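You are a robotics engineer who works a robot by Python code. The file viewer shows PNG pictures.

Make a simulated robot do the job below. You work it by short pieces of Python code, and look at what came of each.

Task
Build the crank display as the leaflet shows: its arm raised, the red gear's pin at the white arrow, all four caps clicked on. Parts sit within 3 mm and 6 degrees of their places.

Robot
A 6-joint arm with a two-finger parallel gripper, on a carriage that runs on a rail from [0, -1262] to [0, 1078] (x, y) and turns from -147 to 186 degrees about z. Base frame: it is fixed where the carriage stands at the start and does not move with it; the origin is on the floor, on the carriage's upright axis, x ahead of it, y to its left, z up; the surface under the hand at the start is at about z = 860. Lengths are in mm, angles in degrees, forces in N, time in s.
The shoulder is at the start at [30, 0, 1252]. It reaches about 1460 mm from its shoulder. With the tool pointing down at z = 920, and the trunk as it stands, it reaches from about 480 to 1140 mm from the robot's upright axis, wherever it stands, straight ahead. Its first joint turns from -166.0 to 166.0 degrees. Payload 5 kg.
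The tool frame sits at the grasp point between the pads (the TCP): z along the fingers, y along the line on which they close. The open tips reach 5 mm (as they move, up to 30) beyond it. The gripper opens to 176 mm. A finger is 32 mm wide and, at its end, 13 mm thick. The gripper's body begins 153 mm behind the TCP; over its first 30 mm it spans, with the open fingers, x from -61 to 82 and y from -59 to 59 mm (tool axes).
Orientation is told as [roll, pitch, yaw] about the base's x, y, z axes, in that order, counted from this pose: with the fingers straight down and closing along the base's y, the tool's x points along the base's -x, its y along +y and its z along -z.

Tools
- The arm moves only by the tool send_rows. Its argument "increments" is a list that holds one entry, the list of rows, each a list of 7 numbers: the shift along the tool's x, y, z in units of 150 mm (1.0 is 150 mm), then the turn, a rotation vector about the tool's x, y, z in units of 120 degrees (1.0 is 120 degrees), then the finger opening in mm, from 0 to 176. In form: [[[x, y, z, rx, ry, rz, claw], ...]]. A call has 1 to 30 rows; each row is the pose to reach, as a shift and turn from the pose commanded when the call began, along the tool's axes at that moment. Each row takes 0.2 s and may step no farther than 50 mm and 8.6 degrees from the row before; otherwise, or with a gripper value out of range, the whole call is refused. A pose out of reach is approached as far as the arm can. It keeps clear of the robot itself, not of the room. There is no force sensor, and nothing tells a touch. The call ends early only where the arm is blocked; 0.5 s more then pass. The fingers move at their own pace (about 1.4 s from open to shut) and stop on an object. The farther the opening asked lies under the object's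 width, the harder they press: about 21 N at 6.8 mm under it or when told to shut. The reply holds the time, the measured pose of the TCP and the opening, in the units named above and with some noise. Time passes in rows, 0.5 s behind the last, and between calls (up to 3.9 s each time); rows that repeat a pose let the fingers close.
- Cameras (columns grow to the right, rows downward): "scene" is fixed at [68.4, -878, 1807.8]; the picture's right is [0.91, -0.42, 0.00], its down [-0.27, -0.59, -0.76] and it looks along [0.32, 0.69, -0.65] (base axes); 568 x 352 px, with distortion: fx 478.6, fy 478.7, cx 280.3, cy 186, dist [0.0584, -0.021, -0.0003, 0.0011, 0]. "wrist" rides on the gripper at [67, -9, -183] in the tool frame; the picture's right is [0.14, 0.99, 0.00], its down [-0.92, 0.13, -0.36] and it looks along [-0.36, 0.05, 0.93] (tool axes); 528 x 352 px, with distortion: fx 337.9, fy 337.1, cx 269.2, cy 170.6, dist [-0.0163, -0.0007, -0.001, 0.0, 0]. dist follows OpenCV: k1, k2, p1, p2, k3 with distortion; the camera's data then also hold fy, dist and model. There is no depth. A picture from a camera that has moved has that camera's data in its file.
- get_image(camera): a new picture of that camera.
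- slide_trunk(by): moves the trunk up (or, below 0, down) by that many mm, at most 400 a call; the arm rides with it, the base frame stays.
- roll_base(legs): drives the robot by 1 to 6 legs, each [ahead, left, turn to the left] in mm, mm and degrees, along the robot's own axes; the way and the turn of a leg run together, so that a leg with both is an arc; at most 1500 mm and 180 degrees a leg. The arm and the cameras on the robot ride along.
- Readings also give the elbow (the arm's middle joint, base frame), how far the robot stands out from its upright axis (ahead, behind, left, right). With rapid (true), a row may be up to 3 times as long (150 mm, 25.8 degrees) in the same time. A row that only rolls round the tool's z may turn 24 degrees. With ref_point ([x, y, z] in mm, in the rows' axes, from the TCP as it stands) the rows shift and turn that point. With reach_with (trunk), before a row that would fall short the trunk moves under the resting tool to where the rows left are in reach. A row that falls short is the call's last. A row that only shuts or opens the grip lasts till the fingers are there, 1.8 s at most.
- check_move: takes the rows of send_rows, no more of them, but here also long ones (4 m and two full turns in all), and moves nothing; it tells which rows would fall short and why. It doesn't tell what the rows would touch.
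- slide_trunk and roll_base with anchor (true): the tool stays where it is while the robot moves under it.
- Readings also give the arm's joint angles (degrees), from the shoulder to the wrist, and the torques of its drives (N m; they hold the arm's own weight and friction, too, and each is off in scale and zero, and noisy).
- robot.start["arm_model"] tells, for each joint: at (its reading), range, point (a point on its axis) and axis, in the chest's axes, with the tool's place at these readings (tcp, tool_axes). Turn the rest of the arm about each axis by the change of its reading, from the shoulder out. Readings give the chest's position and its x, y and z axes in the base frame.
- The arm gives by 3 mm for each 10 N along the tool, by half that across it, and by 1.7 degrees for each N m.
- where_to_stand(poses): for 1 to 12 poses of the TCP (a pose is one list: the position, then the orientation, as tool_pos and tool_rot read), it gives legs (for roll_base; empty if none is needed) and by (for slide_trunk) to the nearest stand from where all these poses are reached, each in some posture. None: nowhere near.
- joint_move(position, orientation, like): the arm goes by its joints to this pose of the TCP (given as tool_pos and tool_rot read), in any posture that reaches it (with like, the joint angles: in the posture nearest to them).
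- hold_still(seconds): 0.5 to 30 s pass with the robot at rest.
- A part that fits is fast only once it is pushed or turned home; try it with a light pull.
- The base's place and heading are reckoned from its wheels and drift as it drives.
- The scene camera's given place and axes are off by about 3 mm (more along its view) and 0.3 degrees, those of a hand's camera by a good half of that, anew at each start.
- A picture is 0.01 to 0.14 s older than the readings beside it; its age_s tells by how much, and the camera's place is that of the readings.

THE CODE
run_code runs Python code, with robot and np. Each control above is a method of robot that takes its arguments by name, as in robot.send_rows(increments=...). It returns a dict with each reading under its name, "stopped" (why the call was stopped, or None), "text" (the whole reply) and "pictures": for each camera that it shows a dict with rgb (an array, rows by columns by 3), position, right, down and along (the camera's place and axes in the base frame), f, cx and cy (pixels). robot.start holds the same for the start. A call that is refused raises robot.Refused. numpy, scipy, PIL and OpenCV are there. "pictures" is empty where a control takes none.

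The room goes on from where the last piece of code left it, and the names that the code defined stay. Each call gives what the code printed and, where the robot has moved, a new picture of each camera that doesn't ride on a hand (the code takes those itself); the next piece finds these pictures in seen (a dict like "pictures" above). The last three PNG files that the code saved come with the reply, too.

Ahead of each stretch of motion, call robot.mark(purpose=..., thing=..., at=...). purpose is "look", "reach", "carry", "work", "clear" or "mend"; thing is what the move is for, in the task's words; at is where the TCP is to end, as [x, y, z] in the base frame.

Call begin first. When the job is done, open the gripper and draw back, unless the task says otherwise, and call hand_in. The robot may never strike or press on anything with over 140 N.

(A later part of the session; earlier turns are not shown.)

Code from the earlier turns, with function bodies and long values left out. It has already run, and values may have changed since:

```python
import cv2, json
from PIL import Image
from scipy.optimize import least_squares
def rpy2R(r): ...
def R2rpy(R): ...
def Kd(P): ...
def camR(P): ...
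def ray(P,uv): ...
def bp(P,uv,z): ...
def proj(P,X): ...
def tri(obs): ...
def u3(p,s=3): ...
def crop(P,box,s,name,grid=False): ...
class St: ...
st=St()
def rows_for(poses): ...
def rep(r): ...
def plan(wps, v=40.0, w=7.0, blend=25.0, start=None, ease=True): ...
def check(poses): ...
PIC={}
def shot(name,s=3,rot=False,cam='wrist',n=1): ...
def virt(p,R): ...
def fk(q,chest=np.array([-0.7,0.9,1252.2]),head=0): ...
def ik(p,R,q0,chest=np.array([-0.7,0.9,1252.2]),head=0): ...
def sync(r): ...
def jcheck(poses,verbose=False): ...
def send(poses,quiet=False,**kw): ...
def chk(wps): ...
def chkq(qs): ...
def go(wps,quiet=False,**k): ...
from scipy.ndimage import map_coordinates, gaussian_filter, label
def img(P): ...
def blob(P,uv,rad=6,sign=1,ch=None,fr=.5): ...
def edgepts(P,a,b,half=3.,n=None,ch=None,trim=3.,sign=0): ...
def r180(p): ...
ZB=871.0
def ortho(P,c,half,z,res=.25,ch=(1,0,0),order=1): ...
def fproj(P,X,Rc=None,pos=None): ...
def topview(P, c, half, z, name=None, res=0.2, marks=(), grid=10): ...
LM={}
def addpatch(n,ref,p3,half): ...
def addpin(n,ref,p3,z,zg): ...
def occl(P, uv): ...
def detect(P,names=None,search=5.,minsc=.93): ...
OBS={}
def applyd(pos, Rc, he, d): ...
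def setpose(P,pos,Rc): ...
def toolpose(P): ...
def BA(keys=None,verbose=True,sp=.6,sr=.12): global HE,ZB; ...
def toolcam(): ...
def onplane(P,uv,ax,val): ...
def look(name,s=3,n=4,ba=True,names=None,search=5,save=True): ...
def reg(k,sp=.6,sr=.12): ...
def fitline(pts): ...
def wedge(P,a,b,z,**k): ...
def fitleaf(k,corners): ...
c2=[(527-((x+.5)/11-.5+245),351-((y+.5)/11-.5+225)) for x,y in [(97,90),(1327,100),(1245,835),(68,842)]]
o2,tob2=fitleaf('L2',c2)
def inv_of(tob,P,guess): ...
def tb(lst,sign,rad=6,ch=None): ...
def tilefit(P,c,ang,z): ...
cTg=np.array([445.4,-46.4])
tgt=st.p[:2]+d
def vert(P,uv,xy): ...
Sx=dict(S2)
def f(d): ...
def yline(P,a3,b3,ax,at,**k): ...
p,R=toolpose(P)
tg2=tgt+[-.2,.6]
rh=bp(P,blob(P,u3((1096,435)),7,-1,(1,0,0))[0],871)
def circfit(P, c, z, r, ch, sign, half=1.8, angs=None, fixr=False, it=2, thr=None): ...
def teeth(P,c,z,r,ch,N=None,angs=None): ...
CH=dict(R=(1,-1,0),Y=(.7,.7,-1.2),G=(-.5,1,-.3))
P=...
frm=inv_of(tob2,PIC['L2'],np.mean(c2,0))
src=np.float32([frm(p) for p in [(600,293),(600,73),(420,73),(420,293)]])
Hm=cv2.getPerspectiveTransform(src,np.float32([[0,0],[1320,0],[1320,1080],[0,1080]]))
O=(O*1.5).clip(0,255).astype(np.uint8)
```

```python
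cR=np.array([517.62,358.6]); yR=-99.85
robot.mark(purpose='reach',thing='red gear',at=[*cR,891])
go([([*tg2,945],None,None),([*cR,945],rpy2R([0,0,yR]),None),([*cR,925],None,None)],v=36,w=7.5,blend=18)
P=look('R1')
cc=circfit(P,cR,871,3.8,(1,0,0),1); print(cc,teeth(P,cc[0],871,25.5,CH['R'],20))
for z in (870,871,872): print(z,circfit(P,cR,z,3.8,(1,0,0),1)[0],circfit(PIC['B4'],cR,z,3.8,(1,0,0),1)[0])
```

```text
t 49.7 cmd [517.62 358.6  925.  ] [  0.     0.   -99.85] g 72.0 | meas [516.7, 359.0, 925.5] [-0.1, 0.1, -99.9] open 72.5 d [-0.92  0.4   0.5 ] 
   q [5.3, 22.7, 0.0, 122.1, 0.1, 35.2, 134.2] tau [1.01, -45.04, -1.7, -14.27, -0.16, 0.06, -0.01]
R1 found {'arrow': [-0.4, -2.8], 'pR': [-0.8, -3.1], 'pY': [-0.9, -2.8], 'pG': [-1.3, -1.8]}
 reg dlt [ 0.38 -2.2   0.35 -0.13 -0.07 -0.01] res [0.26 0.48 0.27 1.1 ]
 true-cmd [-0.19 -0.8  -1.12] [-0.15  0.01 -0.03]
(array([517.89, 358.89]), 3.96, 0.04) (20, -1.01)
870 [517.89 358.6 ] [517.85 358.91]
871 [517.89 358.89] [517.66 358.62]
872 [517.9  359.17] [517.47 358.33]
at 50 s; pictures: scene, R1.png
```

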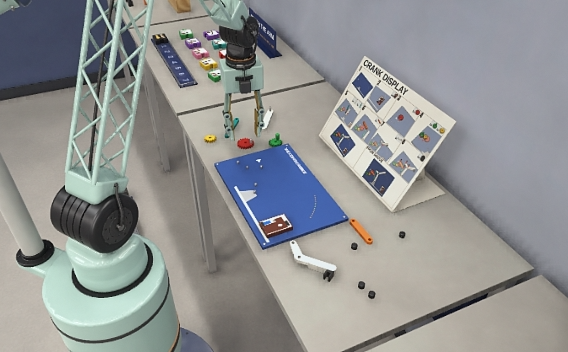

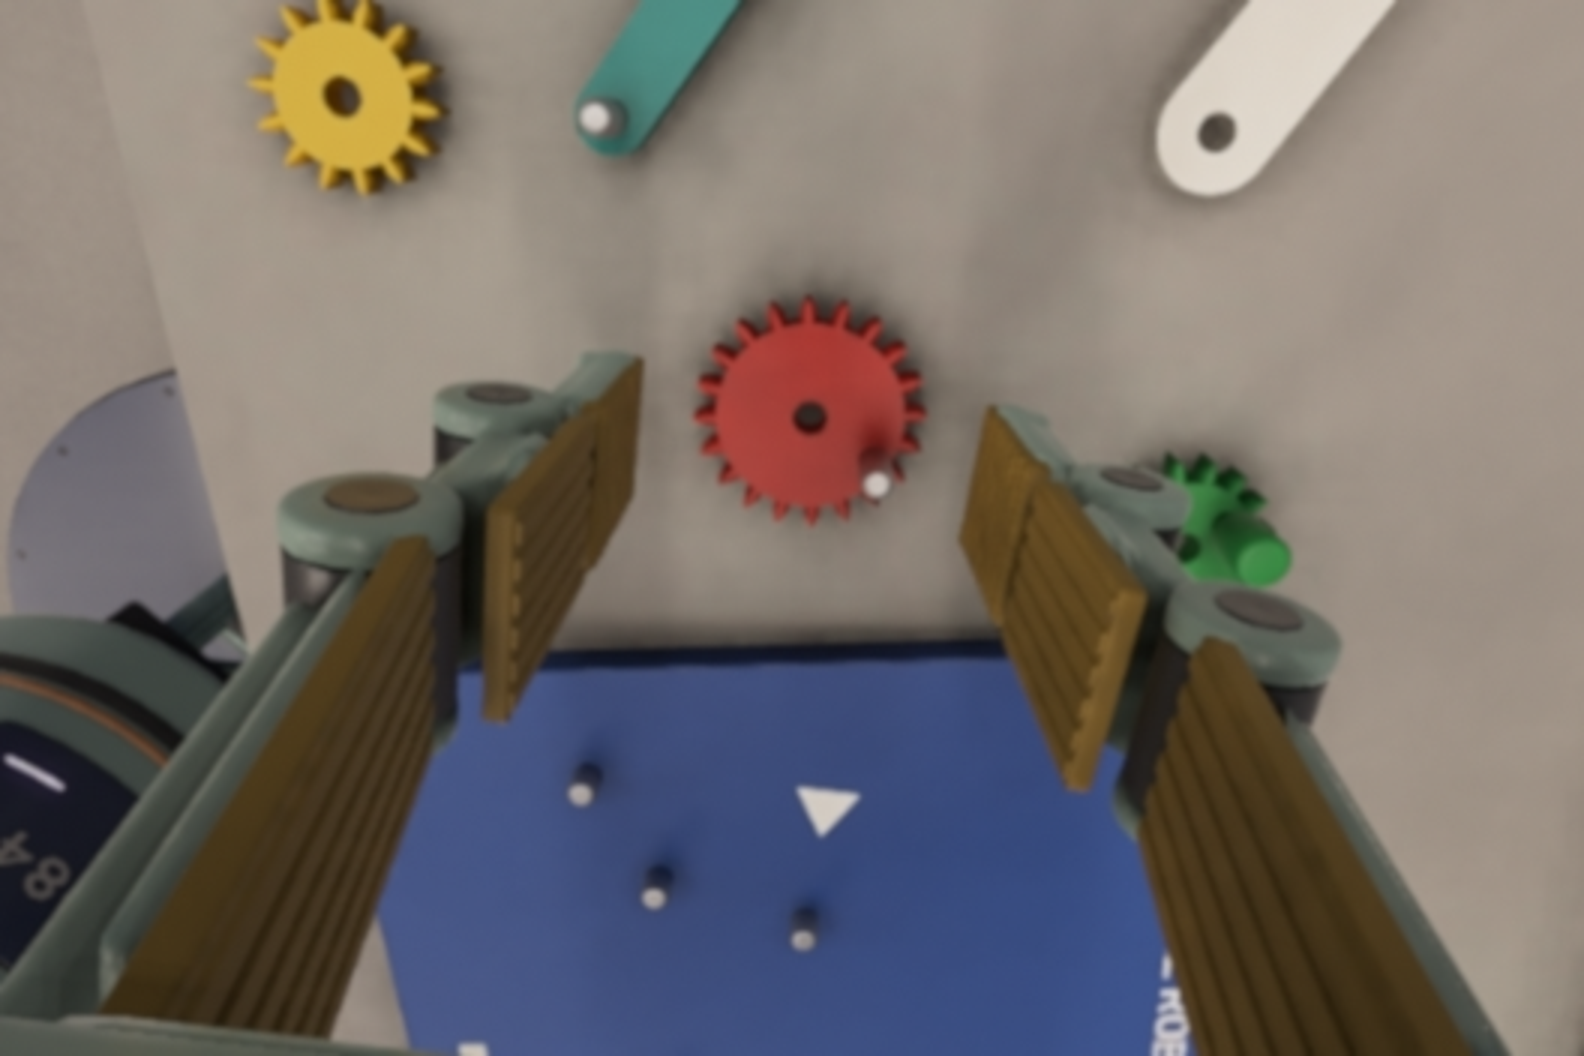

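```python
for n in ('pR','pY','pG','pT','pW'): LM[n]['zg']='pin'
def addhole(n,keys,c,z,ch,zg,r=3.8):
    if n not in LM: LM[n]=dict(kind='hole',X=np.array([*c[:2],z],float),zg=zg,gone=True)
    for k in keys:
        cc=circfit(PIC[k],c,z,r,ch,1); OBS[k][n]=fproj(PIC[k],[*cc[0],z])[0]; print(n,k,cc)
addhole('hR',['B1','B2','B3','B4','R1'],cR,871,(1,0,0),'g')
addhole('hY',['B1','B2','B3','B4','R1'],(418.7,434.1),871,(1,1,0),'g')
addhole('hG',['B1','B2','B3','B4','B5'],(611.2,321.3),871,(0,1,0),'g')
addhole('hW',['B1','R1'],(607.8,419.8),871,(1,1,1),'g')
BA()
print({n:np.round(LM[n]['X'],2).tolist() for n in LM if n[0] in 'h'})
```

```text
hR B1 (array([517.59, 358.6 ]), 3.67, 0.03)
hR B2 (array([517.64, 358.74]), 3.73, 0.04)
hR B3 (array([517.67, 358.62]), 3.68, 0.05)
hR B4 (array([517.66, 358.62]), 3.76, 0.04)
hR R1 (array([517.89, 358.89]), 3.96, 0.04)
hY B1 (array([418.71, 434.11]), 3.77, 0.06)
hY B2 (array([418.58, 434.24]), 3.79, 0.07)
hY B3 (array([418.72, 434.18]), 3.82, 0.06)
hY B4 (array([418.68, 434.16]), 3.89, 0.04)
hY R1 (array([419.09, 434.21]), 3.96, 0.05)
hG B1 (array([611.13, 321.33]), 3.77, 0.05)
hG B2 (array([611.3 , 321.32]), 3.76, 0.07)
hG B3 (array([611.23, 321.33]), 3.79, 0.08)
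hG B4 (array([611.21, 321.34]), 3.76, 0.08)
hG B5 (array([611.3 , 321.41]), 3.82, 0.08)
hW B1 (array([608.25, 420.27]), 3.85, 0.07)
hW R1 (array([608.95, 420.64]), 4.0, 0.04)
B1 n 17 rms 0.05 dlt [ 0.31  0.33  0.03  0.03 -0.08  0.06] true-cmd [ 0.77  0.97 -0.46] [-0.11 -0.29  0.01]
B2 n 19 rms 0.03 dlt [-0.   -0.61 -0.71 -0.05  0.09  0.06] true-cmd [ 1.02 -0.84 -0.72] [ 0.   -0.05 -0.05]
B3 n 19 rms 0.04 dlt [-0.21 -0.12 -0.37 -0.   -0.02 -0.07] true-cmd [0.21 0.19 0.57] [-0.02 -0.05 -0.06]
B4 n 19 rms 0.03 dlt [ 0.04  0.58  0.31  0.03 -0.01  0.01] true-cmd [ 1.11  0.38 -0.37] [-0.03 -0.1   0.09]
B5 n 22 rms 0.06 dlt [-0.3   0.94  0.28  0.01 -0.01  0.04] true-cmd [ 1.12 -0.9   0.12] [ 0.07 -0.09 -0.08]
B6 n 11 rms 0.05 dlt [-0.12  0.72  0.72  0.1  -0.06 -0.05] true-cmd [ 1.11 -0.21  0.51] [ 0.28 -0.01  0.02]
A1 n 9 rms 0.05 dlt [-0.12  0.16  0.04 -0.03  0.01  0.03] true-cmd [1.   0.16 0.46] [ 0.02 -0.28  0.05]
A2 n 5 rms 0.04 dlt [ 0.14 -0.97  0.13  0.   -0.02 -0.04] true-cmd [ 1.3   0.06 -0.36] [-0.02 -0.46  0.05]
T3 n 9 rms 0.03 dlt [ 0.47  0.79 -0.39 -0.01  0.03 -0.01] true-cmd [ 0.47  0.7  -1.08] [-0.01  0.19 -0.07]
T4 n 9 rms 0.04 dlt [ 0.34  0.05 -0.42 -0.01  0.04 -0.03] true-cmd [0.31 1.02 2.46] [-0.19 -0.05 -0.04]
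T5 n 9 rms 0.03 dlt [-0.27 -1.15 -0.16  0.02  0.    0.03] true-cmd [0.44 0.98 6.53] [-0.06  0.18 -0.04]
T6 n 9 rms 0.03 dlt [ 0.07 -0.55  0.15 -0.08  0.03  0.01] true-cmd [ 0.22  0.91 -0.08] [ 0.08  0.16 -0.03]
T7 n 9 rms 0.03 dlt [-0.48  0.35  0.06  0.04 -0.03 -0.06] true-cmd [ 0.48  0.38 -0.44] [-0.04  0.13 -0.05]
R1 n 7 rms 0.13 dlt [ 0.12 -0.77  0.31 -0.06  0.07  0.05] true-cmd [-0.46  0.63 -1.16] [-0.07  0.15  0.02]
HE [ 0.44  0.45  0.02  0.12  0.06 -0.06] sd [0.45 0.7  1.51 0.07 0.06 0.07] ZB 872.84 sdz 1.6400546937095934
{'arrow': [519.48, 248.26, 872.84], 'pR': [511.66, 208.15, 881.85], 'pY': [470.49, 224.75, 881.85], 'pG': [453.86, 260.31, 881.85], 'pT': [463.26, 137.61, 881.85], 'pW': [448.09, 108.58, 881.85], 'pB1': [434.33, -55.47, 879.19], 'pB2': [468.34, -33.48, 879.19]}
{'hR': [518.37, 359.77, 870.73], 'hY': [419.27, 435.15, 870.73], 'hG': [612.21, 322.51, 870.73], 'hW': [609.34, 421.77, 870.73]}
at 50 s; pictures: none, as the robot has not moved
```

```python
def here(P):  # true minus commanded at this picture
    return toolpose(P)[0]-P['cmd'][0]
cR=LM['hR']['X'][:2]; t=cR-here(PIC['R1'])[:2]
pl=plan([([*t,892],None,66)],v=12); pl+=[(pl[-1][0],st.R,46.)]
send(pl)
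P=look('R2',names=['arrow','pR','pY','pG'])
cc=circfit(P,cR,870.8,3.9,(1,0,0),1); print(cc,teeth(P,cc[0],870.8,25.5,CH['R'],20),toolpose(P)[0])
def pintop(P,X,rad=6.,ch=(0,1,1),fr=.6):
    uv=fproj(P,X)[0]; return blob(P,uv,rad*P['f']/np.linalg.norm(np.array(X)-P['position']),1,ch,fr)[0]
g=[*(cR+19*np.array([np.cos(np.radians(-37)),np.sin(np.radians(-37))])),888]
X,e=tri([(PIC[k],pintop(PIC[k],g)) for k in ('B1','B4','R1')]); d=X[:2]-cR; print(X,e,np.hypot(*d),np.degrees(np.arctan2(d[1],d[0])))
```

```text
t 51.7 cmd [518.83 359.15 892.  ] [  0.     0.   -99.85] g 46.0 | meas [517.4, 359.7, 891.0] [-0.2, 0.1, -99.9] open 56.0 d [-1.43  0.55 -1.  ] 
   q [5.3, 25.3, 0.0, 123.3, 0.2, 31.5, 134.1] tau [1.39, -47.37, -1.34, -14.33, -0.1, 0.18, -0.14]
R2 found {'arrow': [0.7, 0.2], 'pY': [0.6, 0.2], 'pG': [0.7, 0.0]}
 reg dlt [-0.5   0.03 -0.11  0.02  0.02 -0.01] res [0.04 0.03 0.13]
 true-cmd [-0.98  0.54 -1.46] [-0.01  0.25 -0.05]
(array([518.16, 359.47]), 3.98, 0.03) (20, -0.9) [517.85 359.69 890.54]
[533.36 348.16 887.28] [array([ 0.  , -0.04]), array([-0.03,  0.18]), array([-0.18, -0.06])] 18.955108465860285 -37.77785561224188
at 52 s; pictures: scene, R2.png
```

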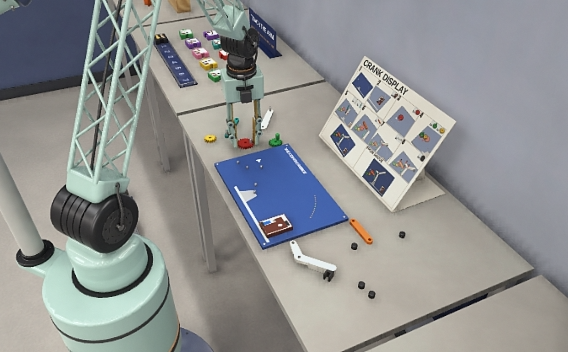

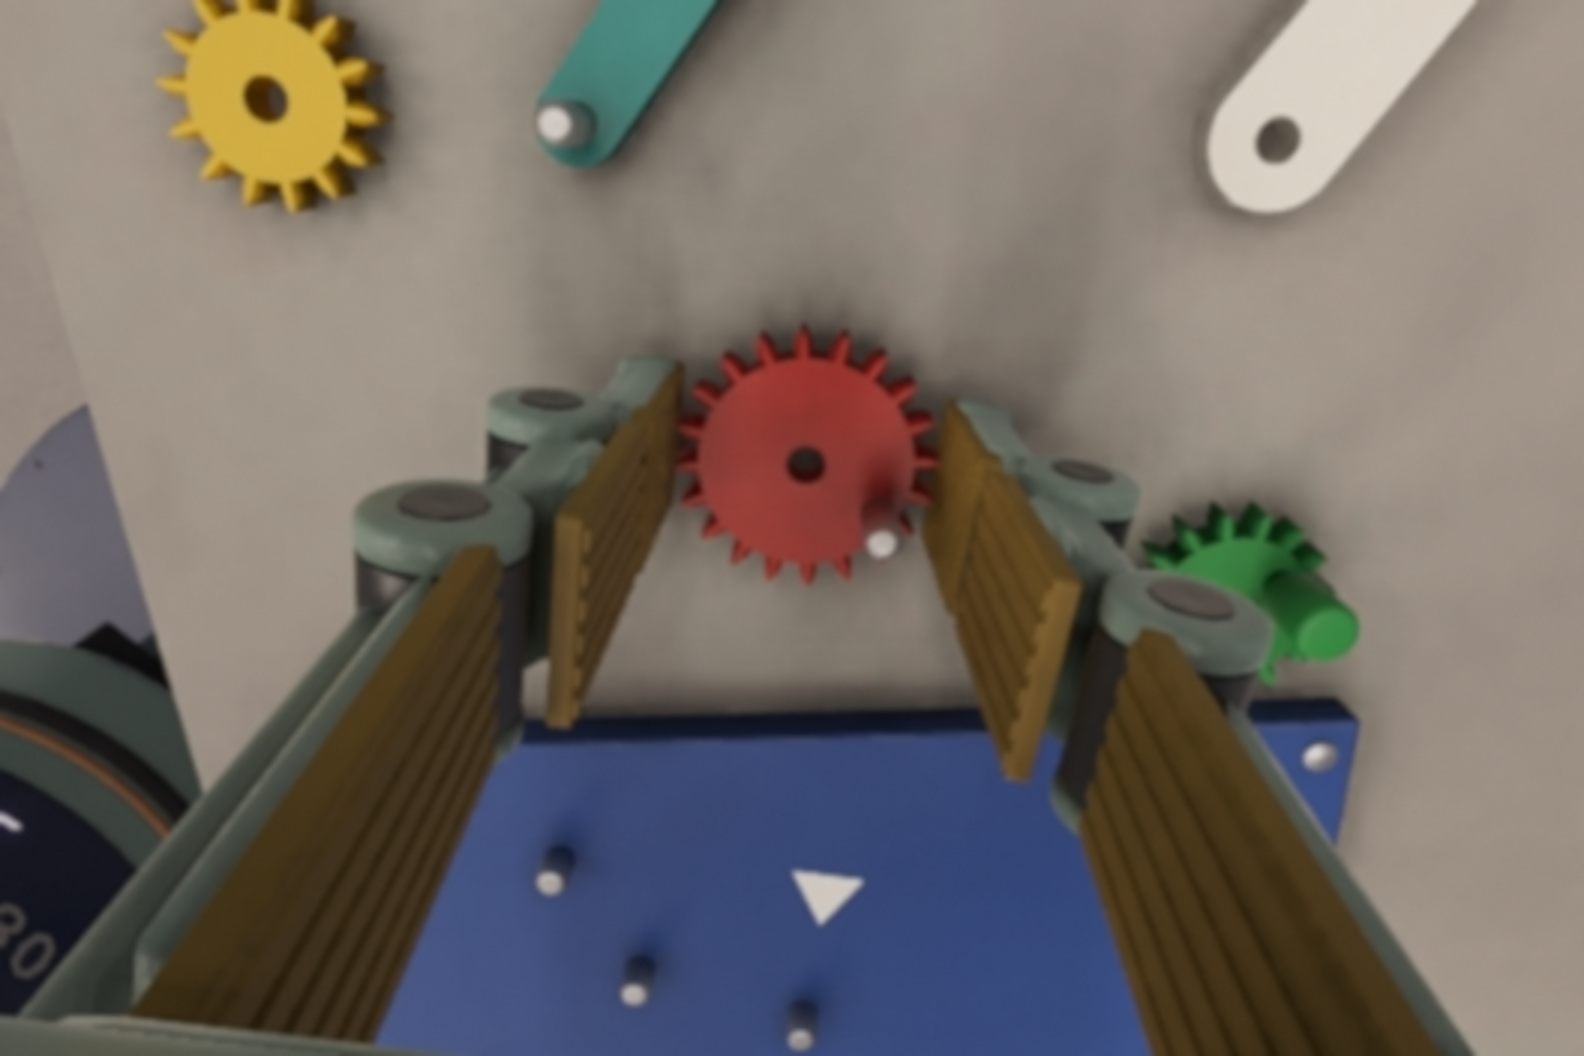

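```python
pR=LM['pR']['X'][:2]; hzR=19.75
robot.mark(purpose='carry',thing='red gear',at=[*pR,902.5])
go([([*st.p[:2],928],None,None),([*pR,928],rpy2R([0,0,16.85]),None),([*pR,915.5],None,None)],v=24,w=7.8,blend=10)
P=look('R3',names=[n for n in LM if not LM[n].get('gone') and n!='pR'])
p,R=toolpose(P); cc=circfit(P,p[:2],p[2]-hzR,3.9,(1,0,0),1); print(p,cc,'err',cc[0]-pR,teeth(P,cc[0],p[2]-hzR,25.5,CH['R'],20))
```

```text
t 56.0 cmd [511.66 208.15 915.5 ] [ 0.    0.   16.85] g 46.0 | meas [511.5, 208.3, 915.0] [-0.3, 0.2, 16.9] open 56.0 d [-0.16  0.15 -0.5 ] 
   q [18.4, 18.8, 0.0, 131.4, -0.6, 30.1, 5.0] tau [0.83, -39.77, -1.1, -12.37, -0.14, 0.01, -0.01]
R3 found {'txt0': [1.0, 0.7], 'txt1': [1.0, 0.6], 'pY': [1.5, 0.5], 'pG': [1.5, 0.6], 'pT': [1.7, 0.4]}
 reg dlt [ 0.15 -0.93 -0.32 -0.04  0.06  0.05] res [0.03 0.04 0.06 0.03 0.16]
 true-cmd [ 0.51  0.94 -0.22] [-0.32  0.12  0.02]
[512.17 209.09 915.28] (array([512.23, 209.46]), 3.96, 0.08) err [0.56 1.31] (20, 7.92)
at 56 s; pictures: scene, R3.png
```

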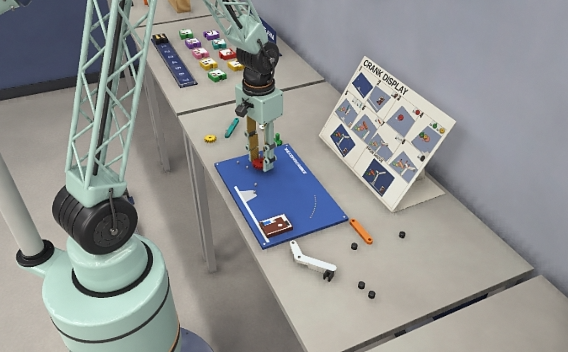

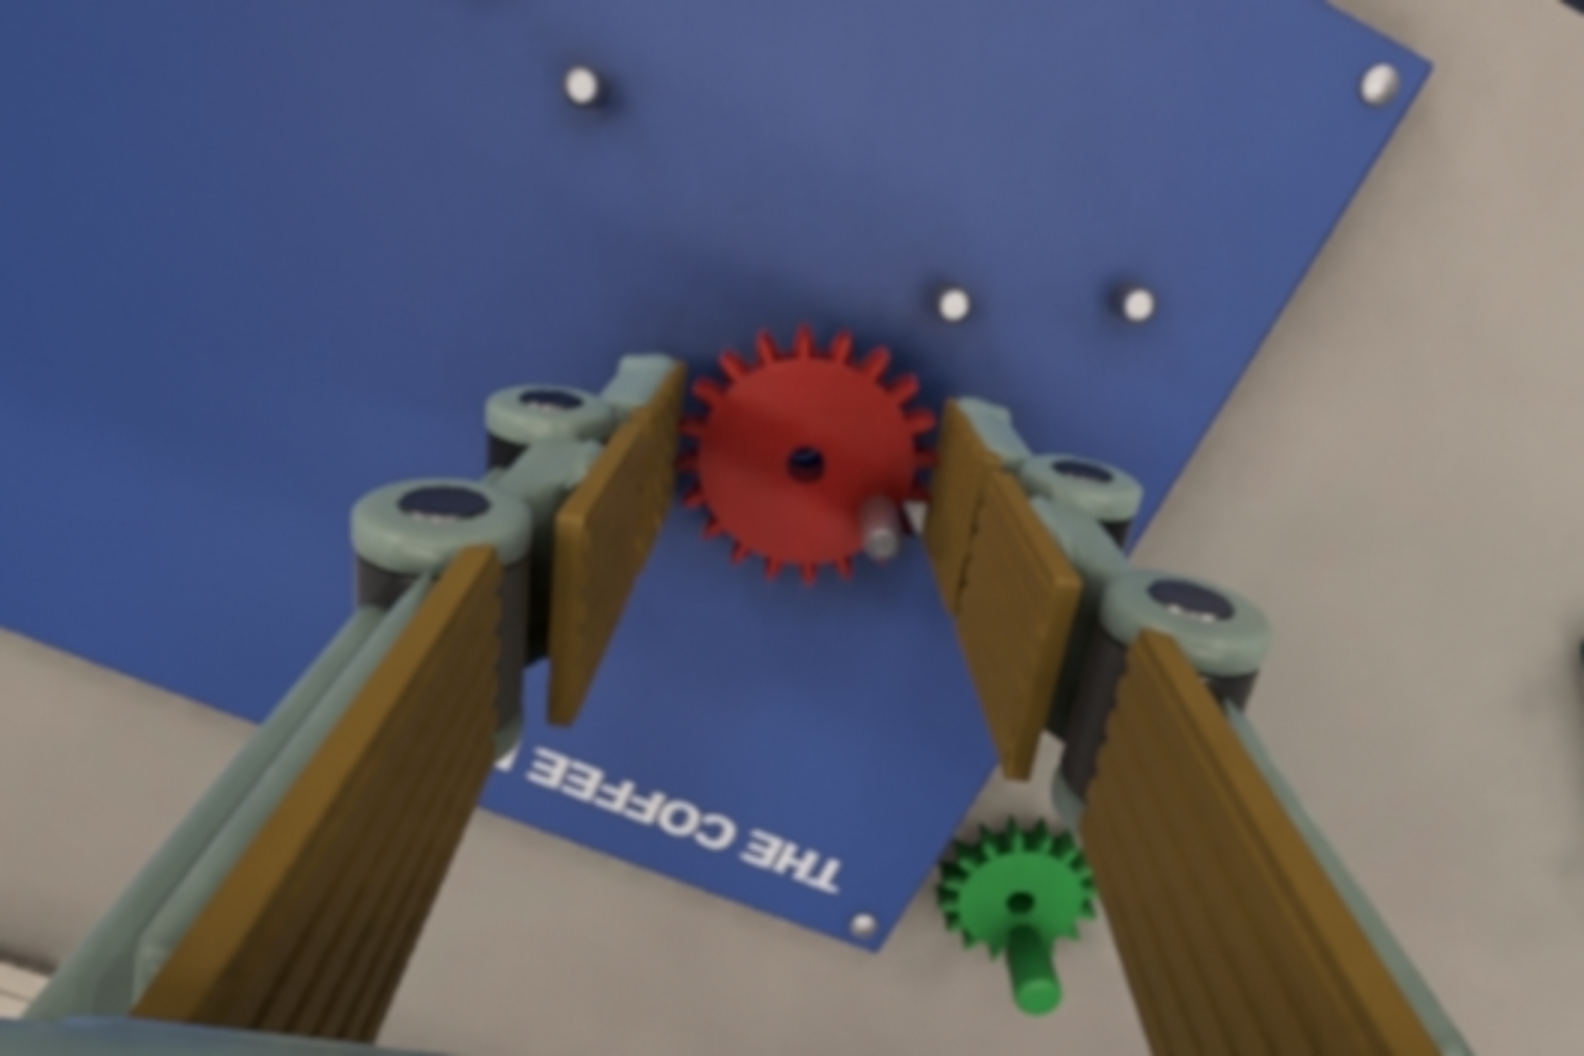

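```python
t=st.p[:2]-(cc[0]-pR)*1.1
go([([*t,913],None,None),([*t,902.3],None,None)],v=4,blend=1)
P=look('R4',names=[n for n in LM if not LM[n].get('gone') and n!='pR'])
p,R=toolpose(P); cc=circfit(P,p[:2],p[2]-hzR,3.9,(1,0,0),1); print(p,cc,'err',cc[0]-pR,teeth(P,cc[0],p[2]-hzR,25.5,CH['R'],20))
```

```text
t 57.2 cmd [511.04 206.7  902.3 ] [ 0.    0.   16.85] g 46.0 | meas [510.6, 206.4, 903.3] [-0.2, -0.2, 16.9] open 56.0 d [-0.44 -0.3   1.  ] 
   q [18.6, 19.7, 0.0, 132.3, -0.4, 27.8, 4.7] tau [1.42, -35.24, -1.99, -9.51, -0.37, 0.8, -0.1]
R4 found {'txt0': [0.0, -1.0], 'txt1': [0.2, -1.0], 'pY': [0.7, -1.0], 'pG': [0.4, -0.8], 'pT': [1.1, -1.3]}
 reg dlt [ 0.67 -0.08  0.43  0.01  0.01  0.13] res [0.06 0.04 0.07 0.1  0.19]
 true-cmd [0.33 0.88 0.67] [-0.16 -0.28 -0.01]
[511.37 207.58 902.97] (array([511.49, 208.01]), 4.42, 0.09) err [-0.17 -0.13] (20, 7.91)
at 57 s; pictures: scene, R4.png
```

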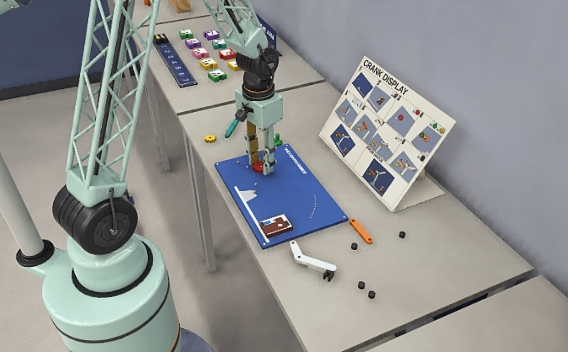

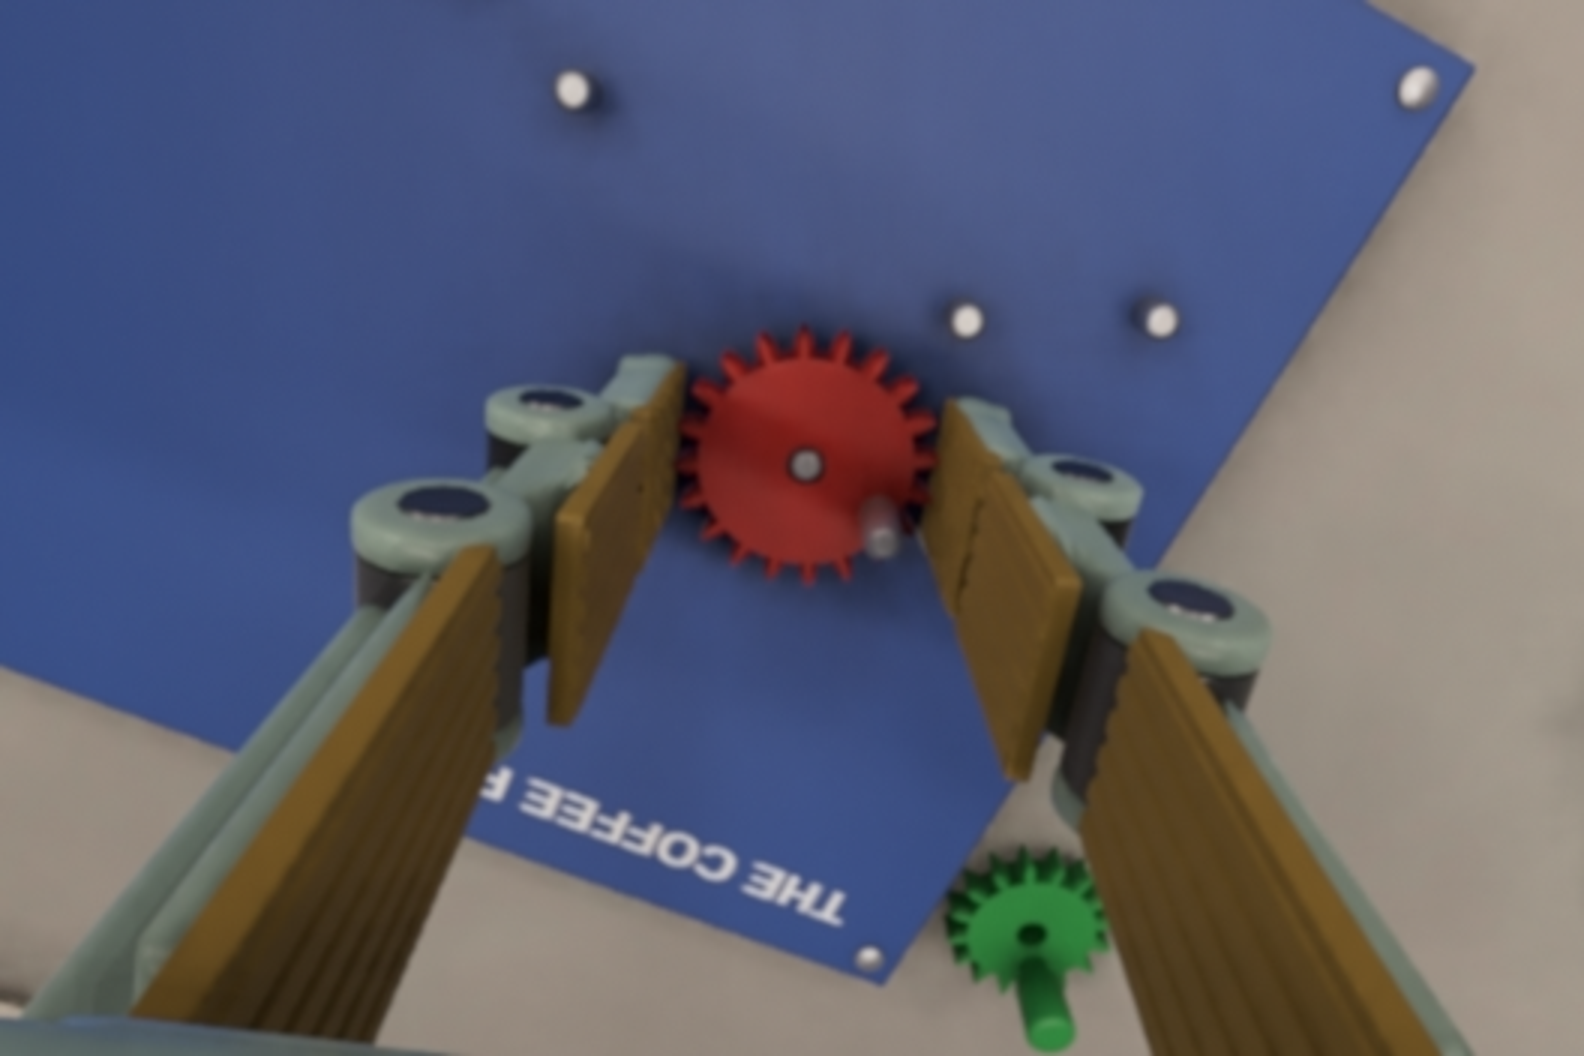

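```python
LM['pR']['gone']=True
robot.mark(purpose='clear',thing='red gear',at=[*pR,940])
send([(st.p,st.R,66.)],quiet=True)
cY=LM['hY']['X'][:2]; yY=-10.7
robot.mark(purpose='reach',thing='yellow gear',at=[*cY,891])
go([([*st.p[:2],945],None,None),([*cY,940],rpy2R([0,0,yY]),56),([*cY,918],None,None)],v=32,w=7,blend=14)
P=look('Y1')
cc=circfit(P,cY,870.8,3.9,(1,1,0),1); print(cc,teeth(P,cc[0],870.8,18,CH['Y'],14),toolpose(P)[0])
```

```text
t 61.0 cmd [419.27 435.15 918.  ] [  0.    0.  -10.7] g 56 | meas [418.9, 435.4, 917.5] [-0.1, -0.2, -10.7] open 56.0 d [-0.37  0.25 -0.5 ] 
   q [-6.8, 21.7, 0.0, 125.6, -0.3, 32.6, 57.5] tau [1.54, -44.31, -1.19, -14.19, -0.12, 0.22, -0.1]
Y1 found {'arrow': [-1.0, 1.2], 'pG': [-0.6, -0.0]}
 reg dlt [-0.07 -0.08 -0.59  0.1   0.18  0.03] res [0.18 0.79]
 true-cmd [ 0.1   0.91 -0.84] [ 0.01 -0.12 -0.03]
(array([419.81, 435.14]), 3.97, 0.06) (14, -10.44) [419.37 436.06 917.16]
at 61 s; pictures: scene, Y1.png
```

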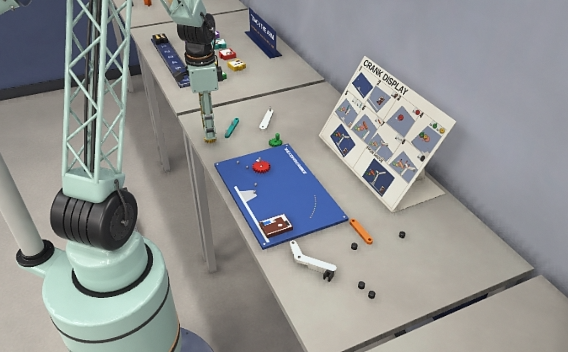

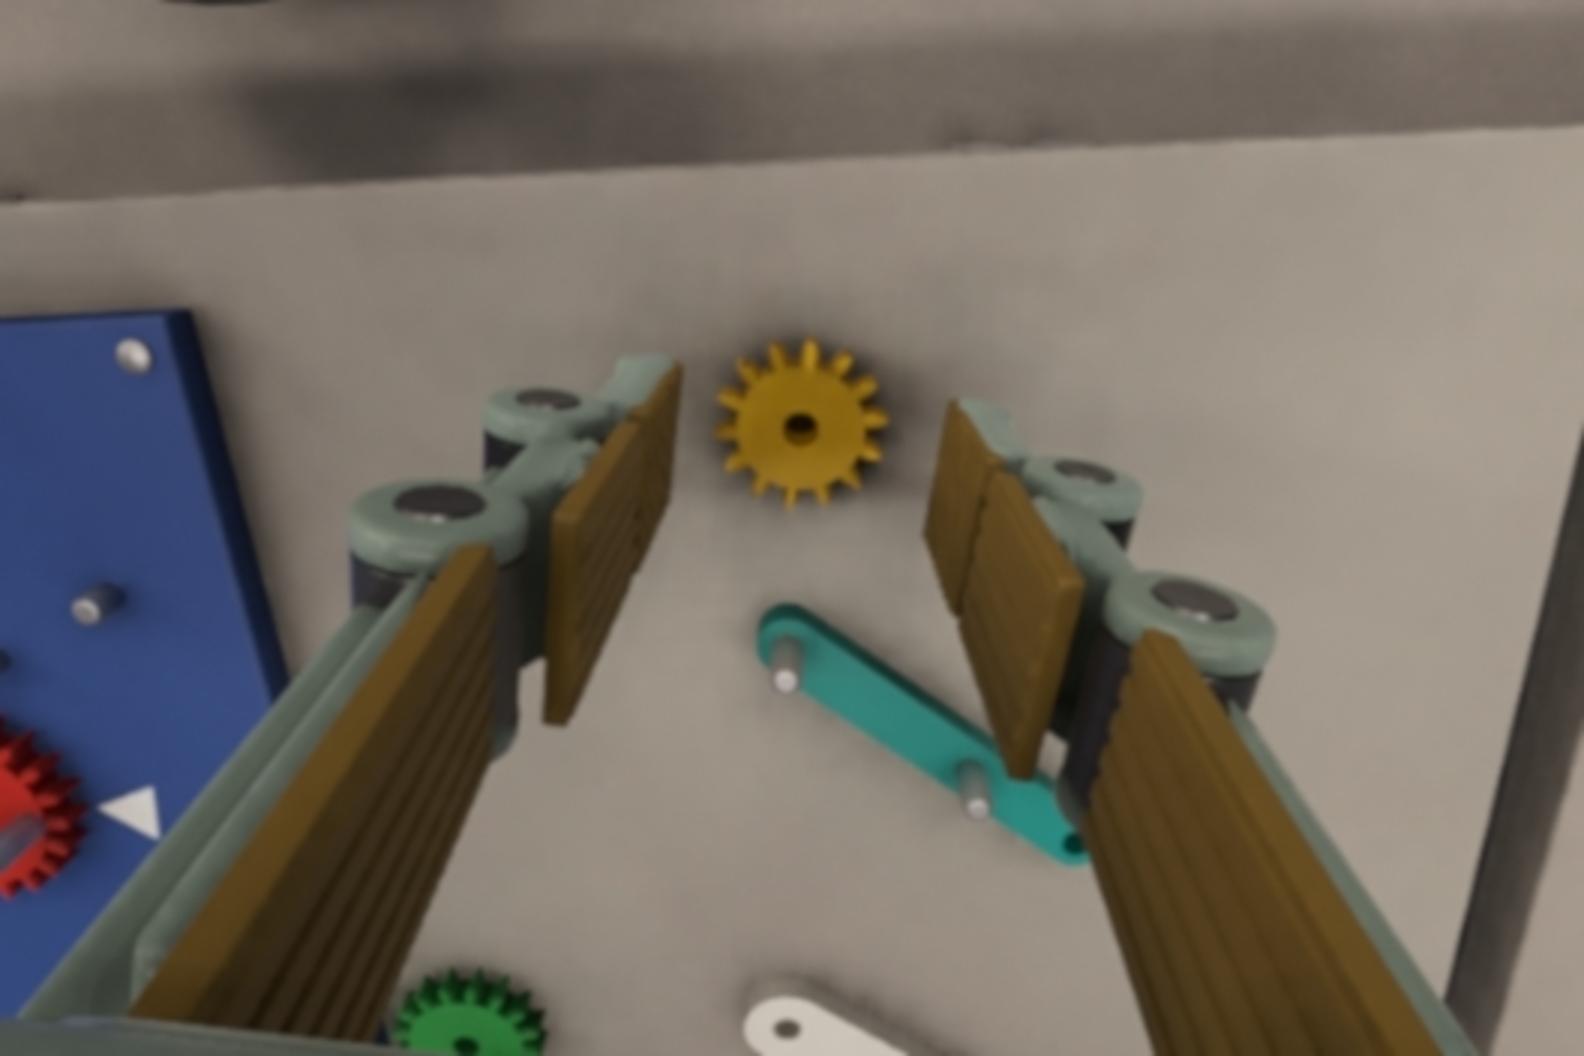

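```python
t=st.p[:2]+cc[0]-toolpose(P)[0][:2]
pl=plan([([*t,892.2],None,50)],v=12); pl+=[(pl[-1][0],st.R,31.)]
send(pl)
P=look('Y2',names=['arrow'],save=False)
p,R=toolpose(P); cc=circfit(P,cY,870.8,3.9,(1,1,0),1); print(cc,teeth(P,cc[0],870.8,18,CH['Y'],14),p)
hzY=p[2]-870.8
assert 36<st.last['opening']<44
pY=LM['pY']['X'][:2]; t=pY-[.3,1.0]
robot.mark(purpose='carry',thing='yellow gear',at=[*pY,903])
go([([*st.p[:2],938],None,None),([*t,938],rpy2R([0,0,-26.2]),None),([*t,917.5],None,None)],v=28,w=7,blend=12)
P=look('Y3',names=[n for n in LM if not LM[n].get('gone') and n!='pY'])
p,R=toolpose(P); cc=circfit(P,p[:2],p[2]-hzY,3.9,(1,1,0),1); print(p,cc,'err',cc[0]-pY,teeth(P,cc[0],p[2]-hzY,18,CH['Y'],14),'red',teeth(P,pR,883,25.5,CH['R'],20))
```

```text
t 62.8 cmd [419.71 434.23 892.2 ] [  0.    0.  -10.7] g 31.0 | meas [419.2, 434.6, 891.2] [-0.1, -0.1, -10.7] open 40.3 d [-0.51  0.37 -1.  ] 
   q [-6.6, 23.7, 0.0, 126.7, -0.2, 29.6, 57.3] tau [1.33, -45.17, -1.56, -13.23, -0.13, 0.0, -0.08]
Y2 found {'arrow': [0.3, 0.2]}
 reg dlt [-0.14 -0.11 -0.01 -0.    0.   -0.03] res [0.01]
 true-cmd [-0.72  1.37 -0.49] [-0.1  -0.1  -0.02]
(array([419.2 , 436.04]), 4.01, 0.08) (14, -10.66) [418.99 435.6  891.71]
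t 65.9 cmd [470.19 223.75 917.5 ] [  0.    0.  -26.2] g 31.0 | meas [470.1, 223.8, 917.0] [0.2, 0.0, -25.9] open 40.3 d [-0.09  0.05 -0.5 ] 
   q [15.3, 16.6, 0.0, 135.1, 0.3, 28.3, 50.1] tau [1.37, -37.33, -1.59, -11.94, -0.3, -0.05, -0.04]
Y3 found {'barL': [1.3, -0.2], 'trapL': [1.3, -0.2], 'txt1': [1.0, -0.1], 'txt2': [0.9, -0.1], 'txt3': [0.9, -0.1], 'd10': [1.0, -0.2], 'pG': [1.2, -0.3], 'pW': [1.5, -1.2]}
 reg dlt [-0.05 -0.73  0.23 -0.03  0.08 -0.02] res [0.03 0.07 0.03 0.03 0.02 0.02 0.06 0.93]
 true-cmd [ 0.5  -0.29 -0.31] [0.09 0.07 0.36]
[470.69 223.46 917.19] (array([470.93, 223.93]), 4.02, 0.06) err [ 0.44 -0.82] (14, -0.17) red (20, 7.4)
at 66 s; pictures: scene, Y3.png
```

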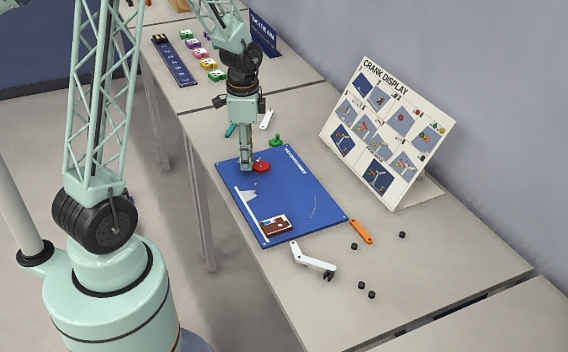

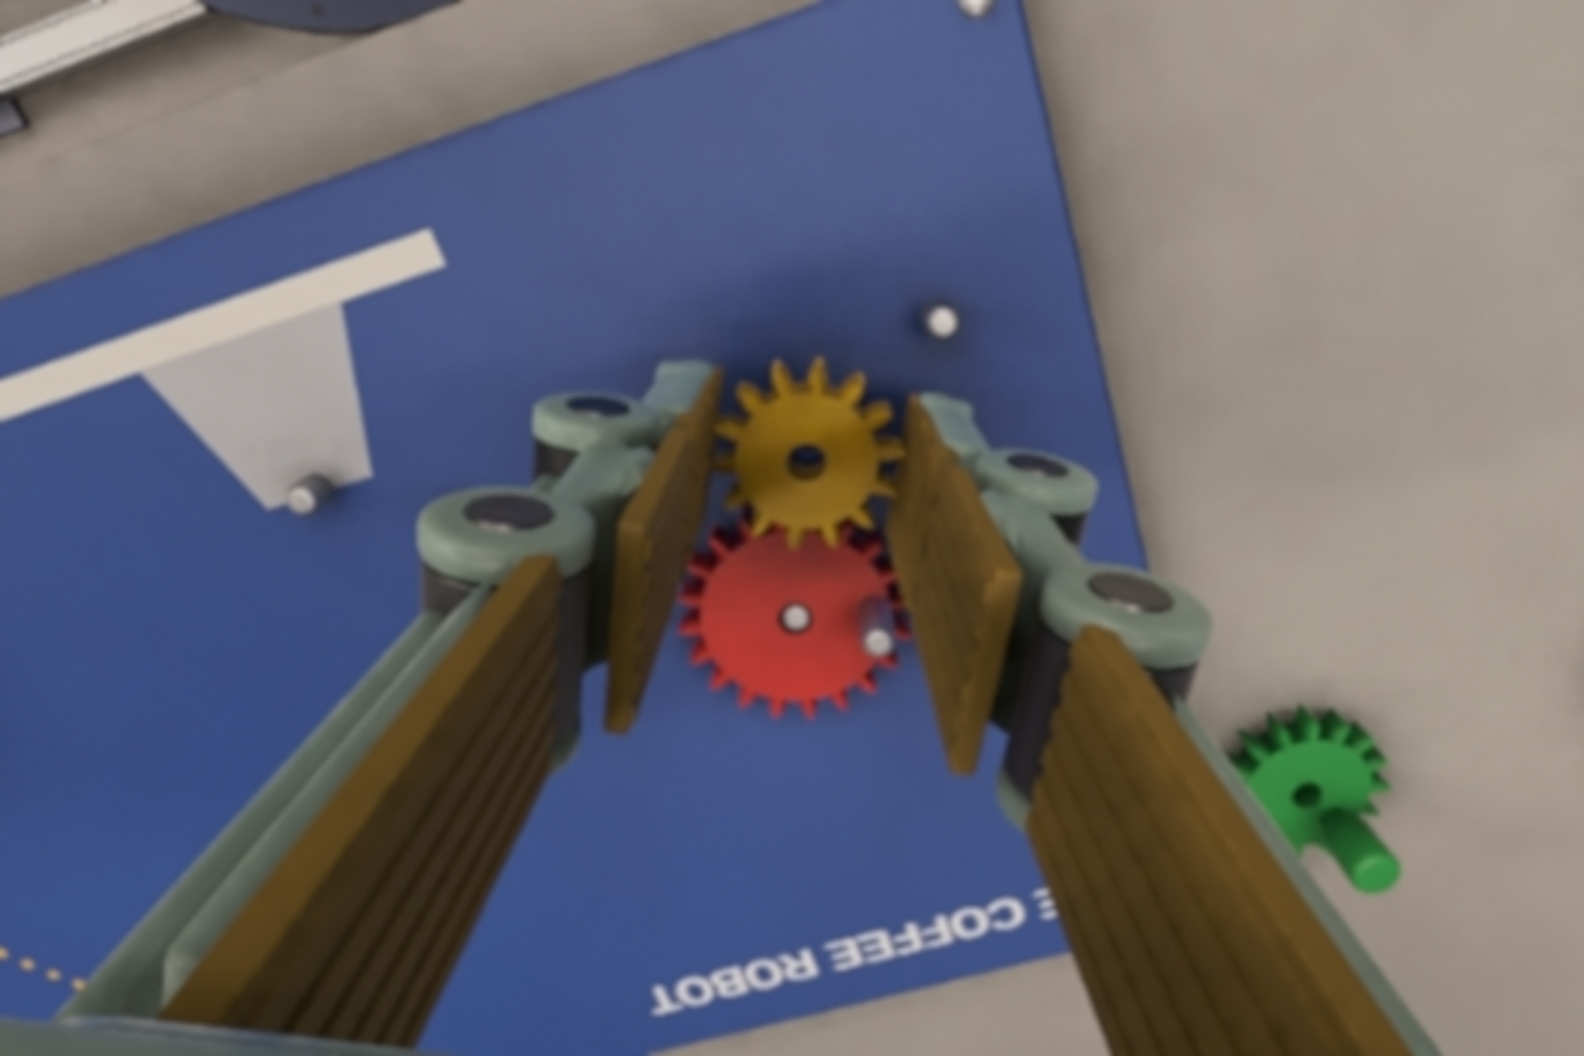

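```python
t=st.p[:2]-(cc[0]-pY)*1.1
go([([*t,915],None,None),([*t,903.5],None,None)],v=4,blend=1)
P=look('Y4',names=['barL','trapL','txt1','txt2','txt3','pG'])
p,R=toolpose(P); cc=circfit(P,p[:2],p[2]-hzY,4.2,(1,1,-2),1); print(p,'top',p[2]-hzY,cc,'err',cc[0]-pY,teeth(P,cc[0],p[2]-hzY,18,CH['Y'],14),'red',teeth(P,pR,883,25.5,CH['R'],20))
```

```text
t 67.2 cmd [469.7  224.65 903.5 ] [  0.    0.  -26.2] g 31.0 | meas [470.7, 223.8, 904.2] [0.1, 0.0, -25.9] open 40.3 d [ 1.   -0.85  0.7 ] 
   q [15.2, 17.9, 0.0, 135.7, 0.1, 26.4, 50.4] tau [-1.03, -37.34, -1.0, -8.63, 0.46, 1.3, 0.05]
Y4 found {'barL': [2.2, 0.2], 'trapL': [2.2, 0.1], 'txt1': [1.5, 0.7], 'txt2': [1.3, 0.6], 'txt3': [1.3, 0.4], 'pG': [2.4, 0.5]}
 reg dlt [-0.58 -1.18 -0.25 -0.08  0.08  0.07] res [0.03 0.04 0.06 0.07 0.07 0.08]
 true-cmd [ 1.28 -0.31 -0.4 ] [0.03 0.08 0.32]
[470.98 224.34 903.1 ] top 882.185181661748 (array([470.53, 224.97]), 4.1, 0.09) err [0.05 0.22] (14, -0.01) red (20, 7.65)
at 67 s; pictures: scene, Y4.png
```

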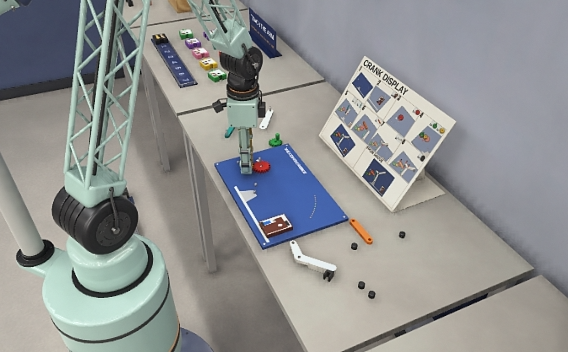

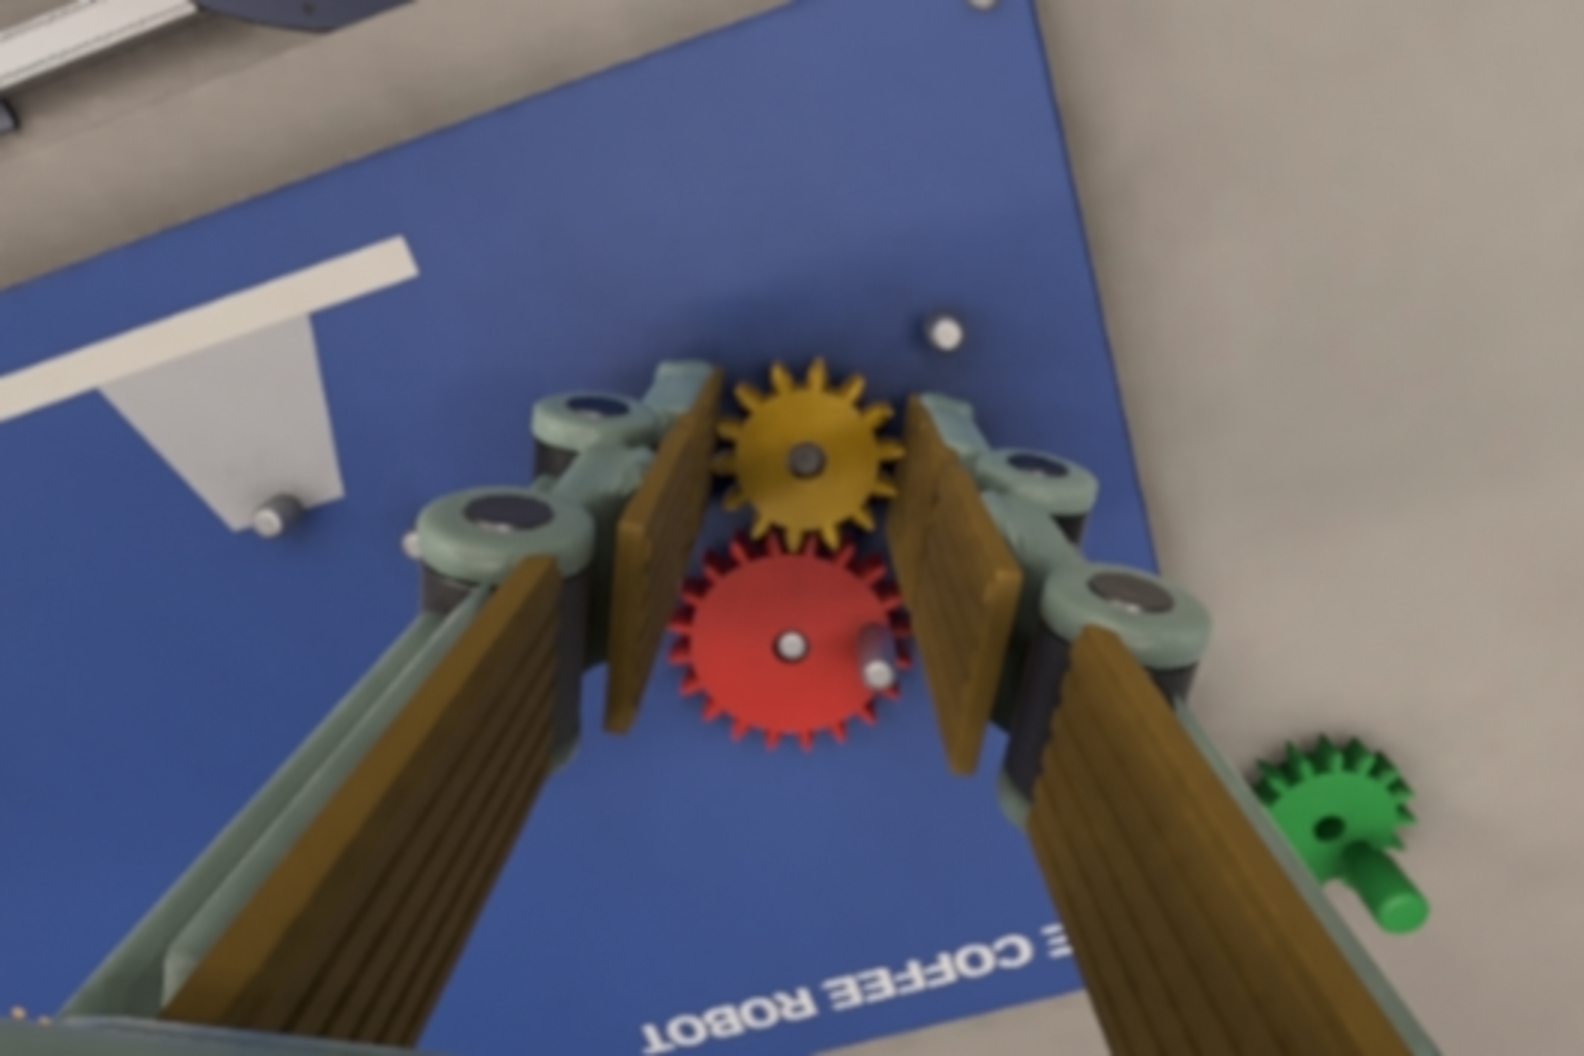

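```python
LM['pY']['gone']=True
robot.mark(purpose='clear',thing='yellow gear',at=[*pY,940])
send([(st.p,st.R,49.)],quiet=True)
cG=LM['hG']['X'][:2]
kn,e=tri([(PIC['B4'],u3((1021,768))),(PIC['B1'],u3(r180((637,267)))),(PIC['R1'],u3((1264,560))),(PIC['R2'],u3((1329,634))),(PIC['Y4'],u3((1403,912))),(PIC['R3'],u3((1038,996)))]); d=kn[:2]-cG; print(kn,e,np.hypot(*d),np.degrees(np.arctan2(d[1],d[0])))
yG=31.7; kG=cG+np.hypot(*d)*np.array([np.cos(np.radians(yG)),np.sin(np.radians(yG))])
robot.mark(purpose='reach',thing='green gear',at=[*kG,903])
go([([*st.p[:2],948],None,None),([*kG,948],rpy2R([0,0,yG]),30),([*kG,932],None,None)],v=30,w=7,blend=12)
P=look('G1')
cc=circfit(P,cG,870.8,3.9,(0,1,0),1); print(cc,toolpose(P)[0],kG)
```

```text
[621.8  328.53 893.45] [array([-0.02,  0.66]), array([0.23, 0.28]), array([-0.75,  0.64]), array([-0.55, -0.92]), array([-0.2 ,  0.07]), array([ 0.14, -0.14])] 11.319645366697817 32.14887278228984
t 71.0 cmd [621.84 328.46 932.  ] [ 0.   0.  31.7] g 30 | meas [622.1, 328.0, 931.0] [0.2, 0.4, 31.9] open 30.6 d [ 0.26 -0.46 -1.  ] 
   q [12.5, 27.1, 0.0, 112.3, 0.0, 41.0, -4.7] tau [2.16, -51.35, -1.29, -16.32, -0.13, -0.02, -0.11]
G1 found {'txt0': [-1.0, -2.7], 'txt1': [-1.1, -2.8]}
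 reg dlt [ 0.9   1.54  0.15  0.03 -0.03  0.04] res [0.07 0.03]
 true-cmd [ 1.25  0.78 -0.61] [-0.12  0.25  0.28]
(array([612.24, 322.56]), 3.99, 0.05) [623.09 329.24 931.39] [621.84 328.46]
at 71 s; pictures: scene, G1.png
```

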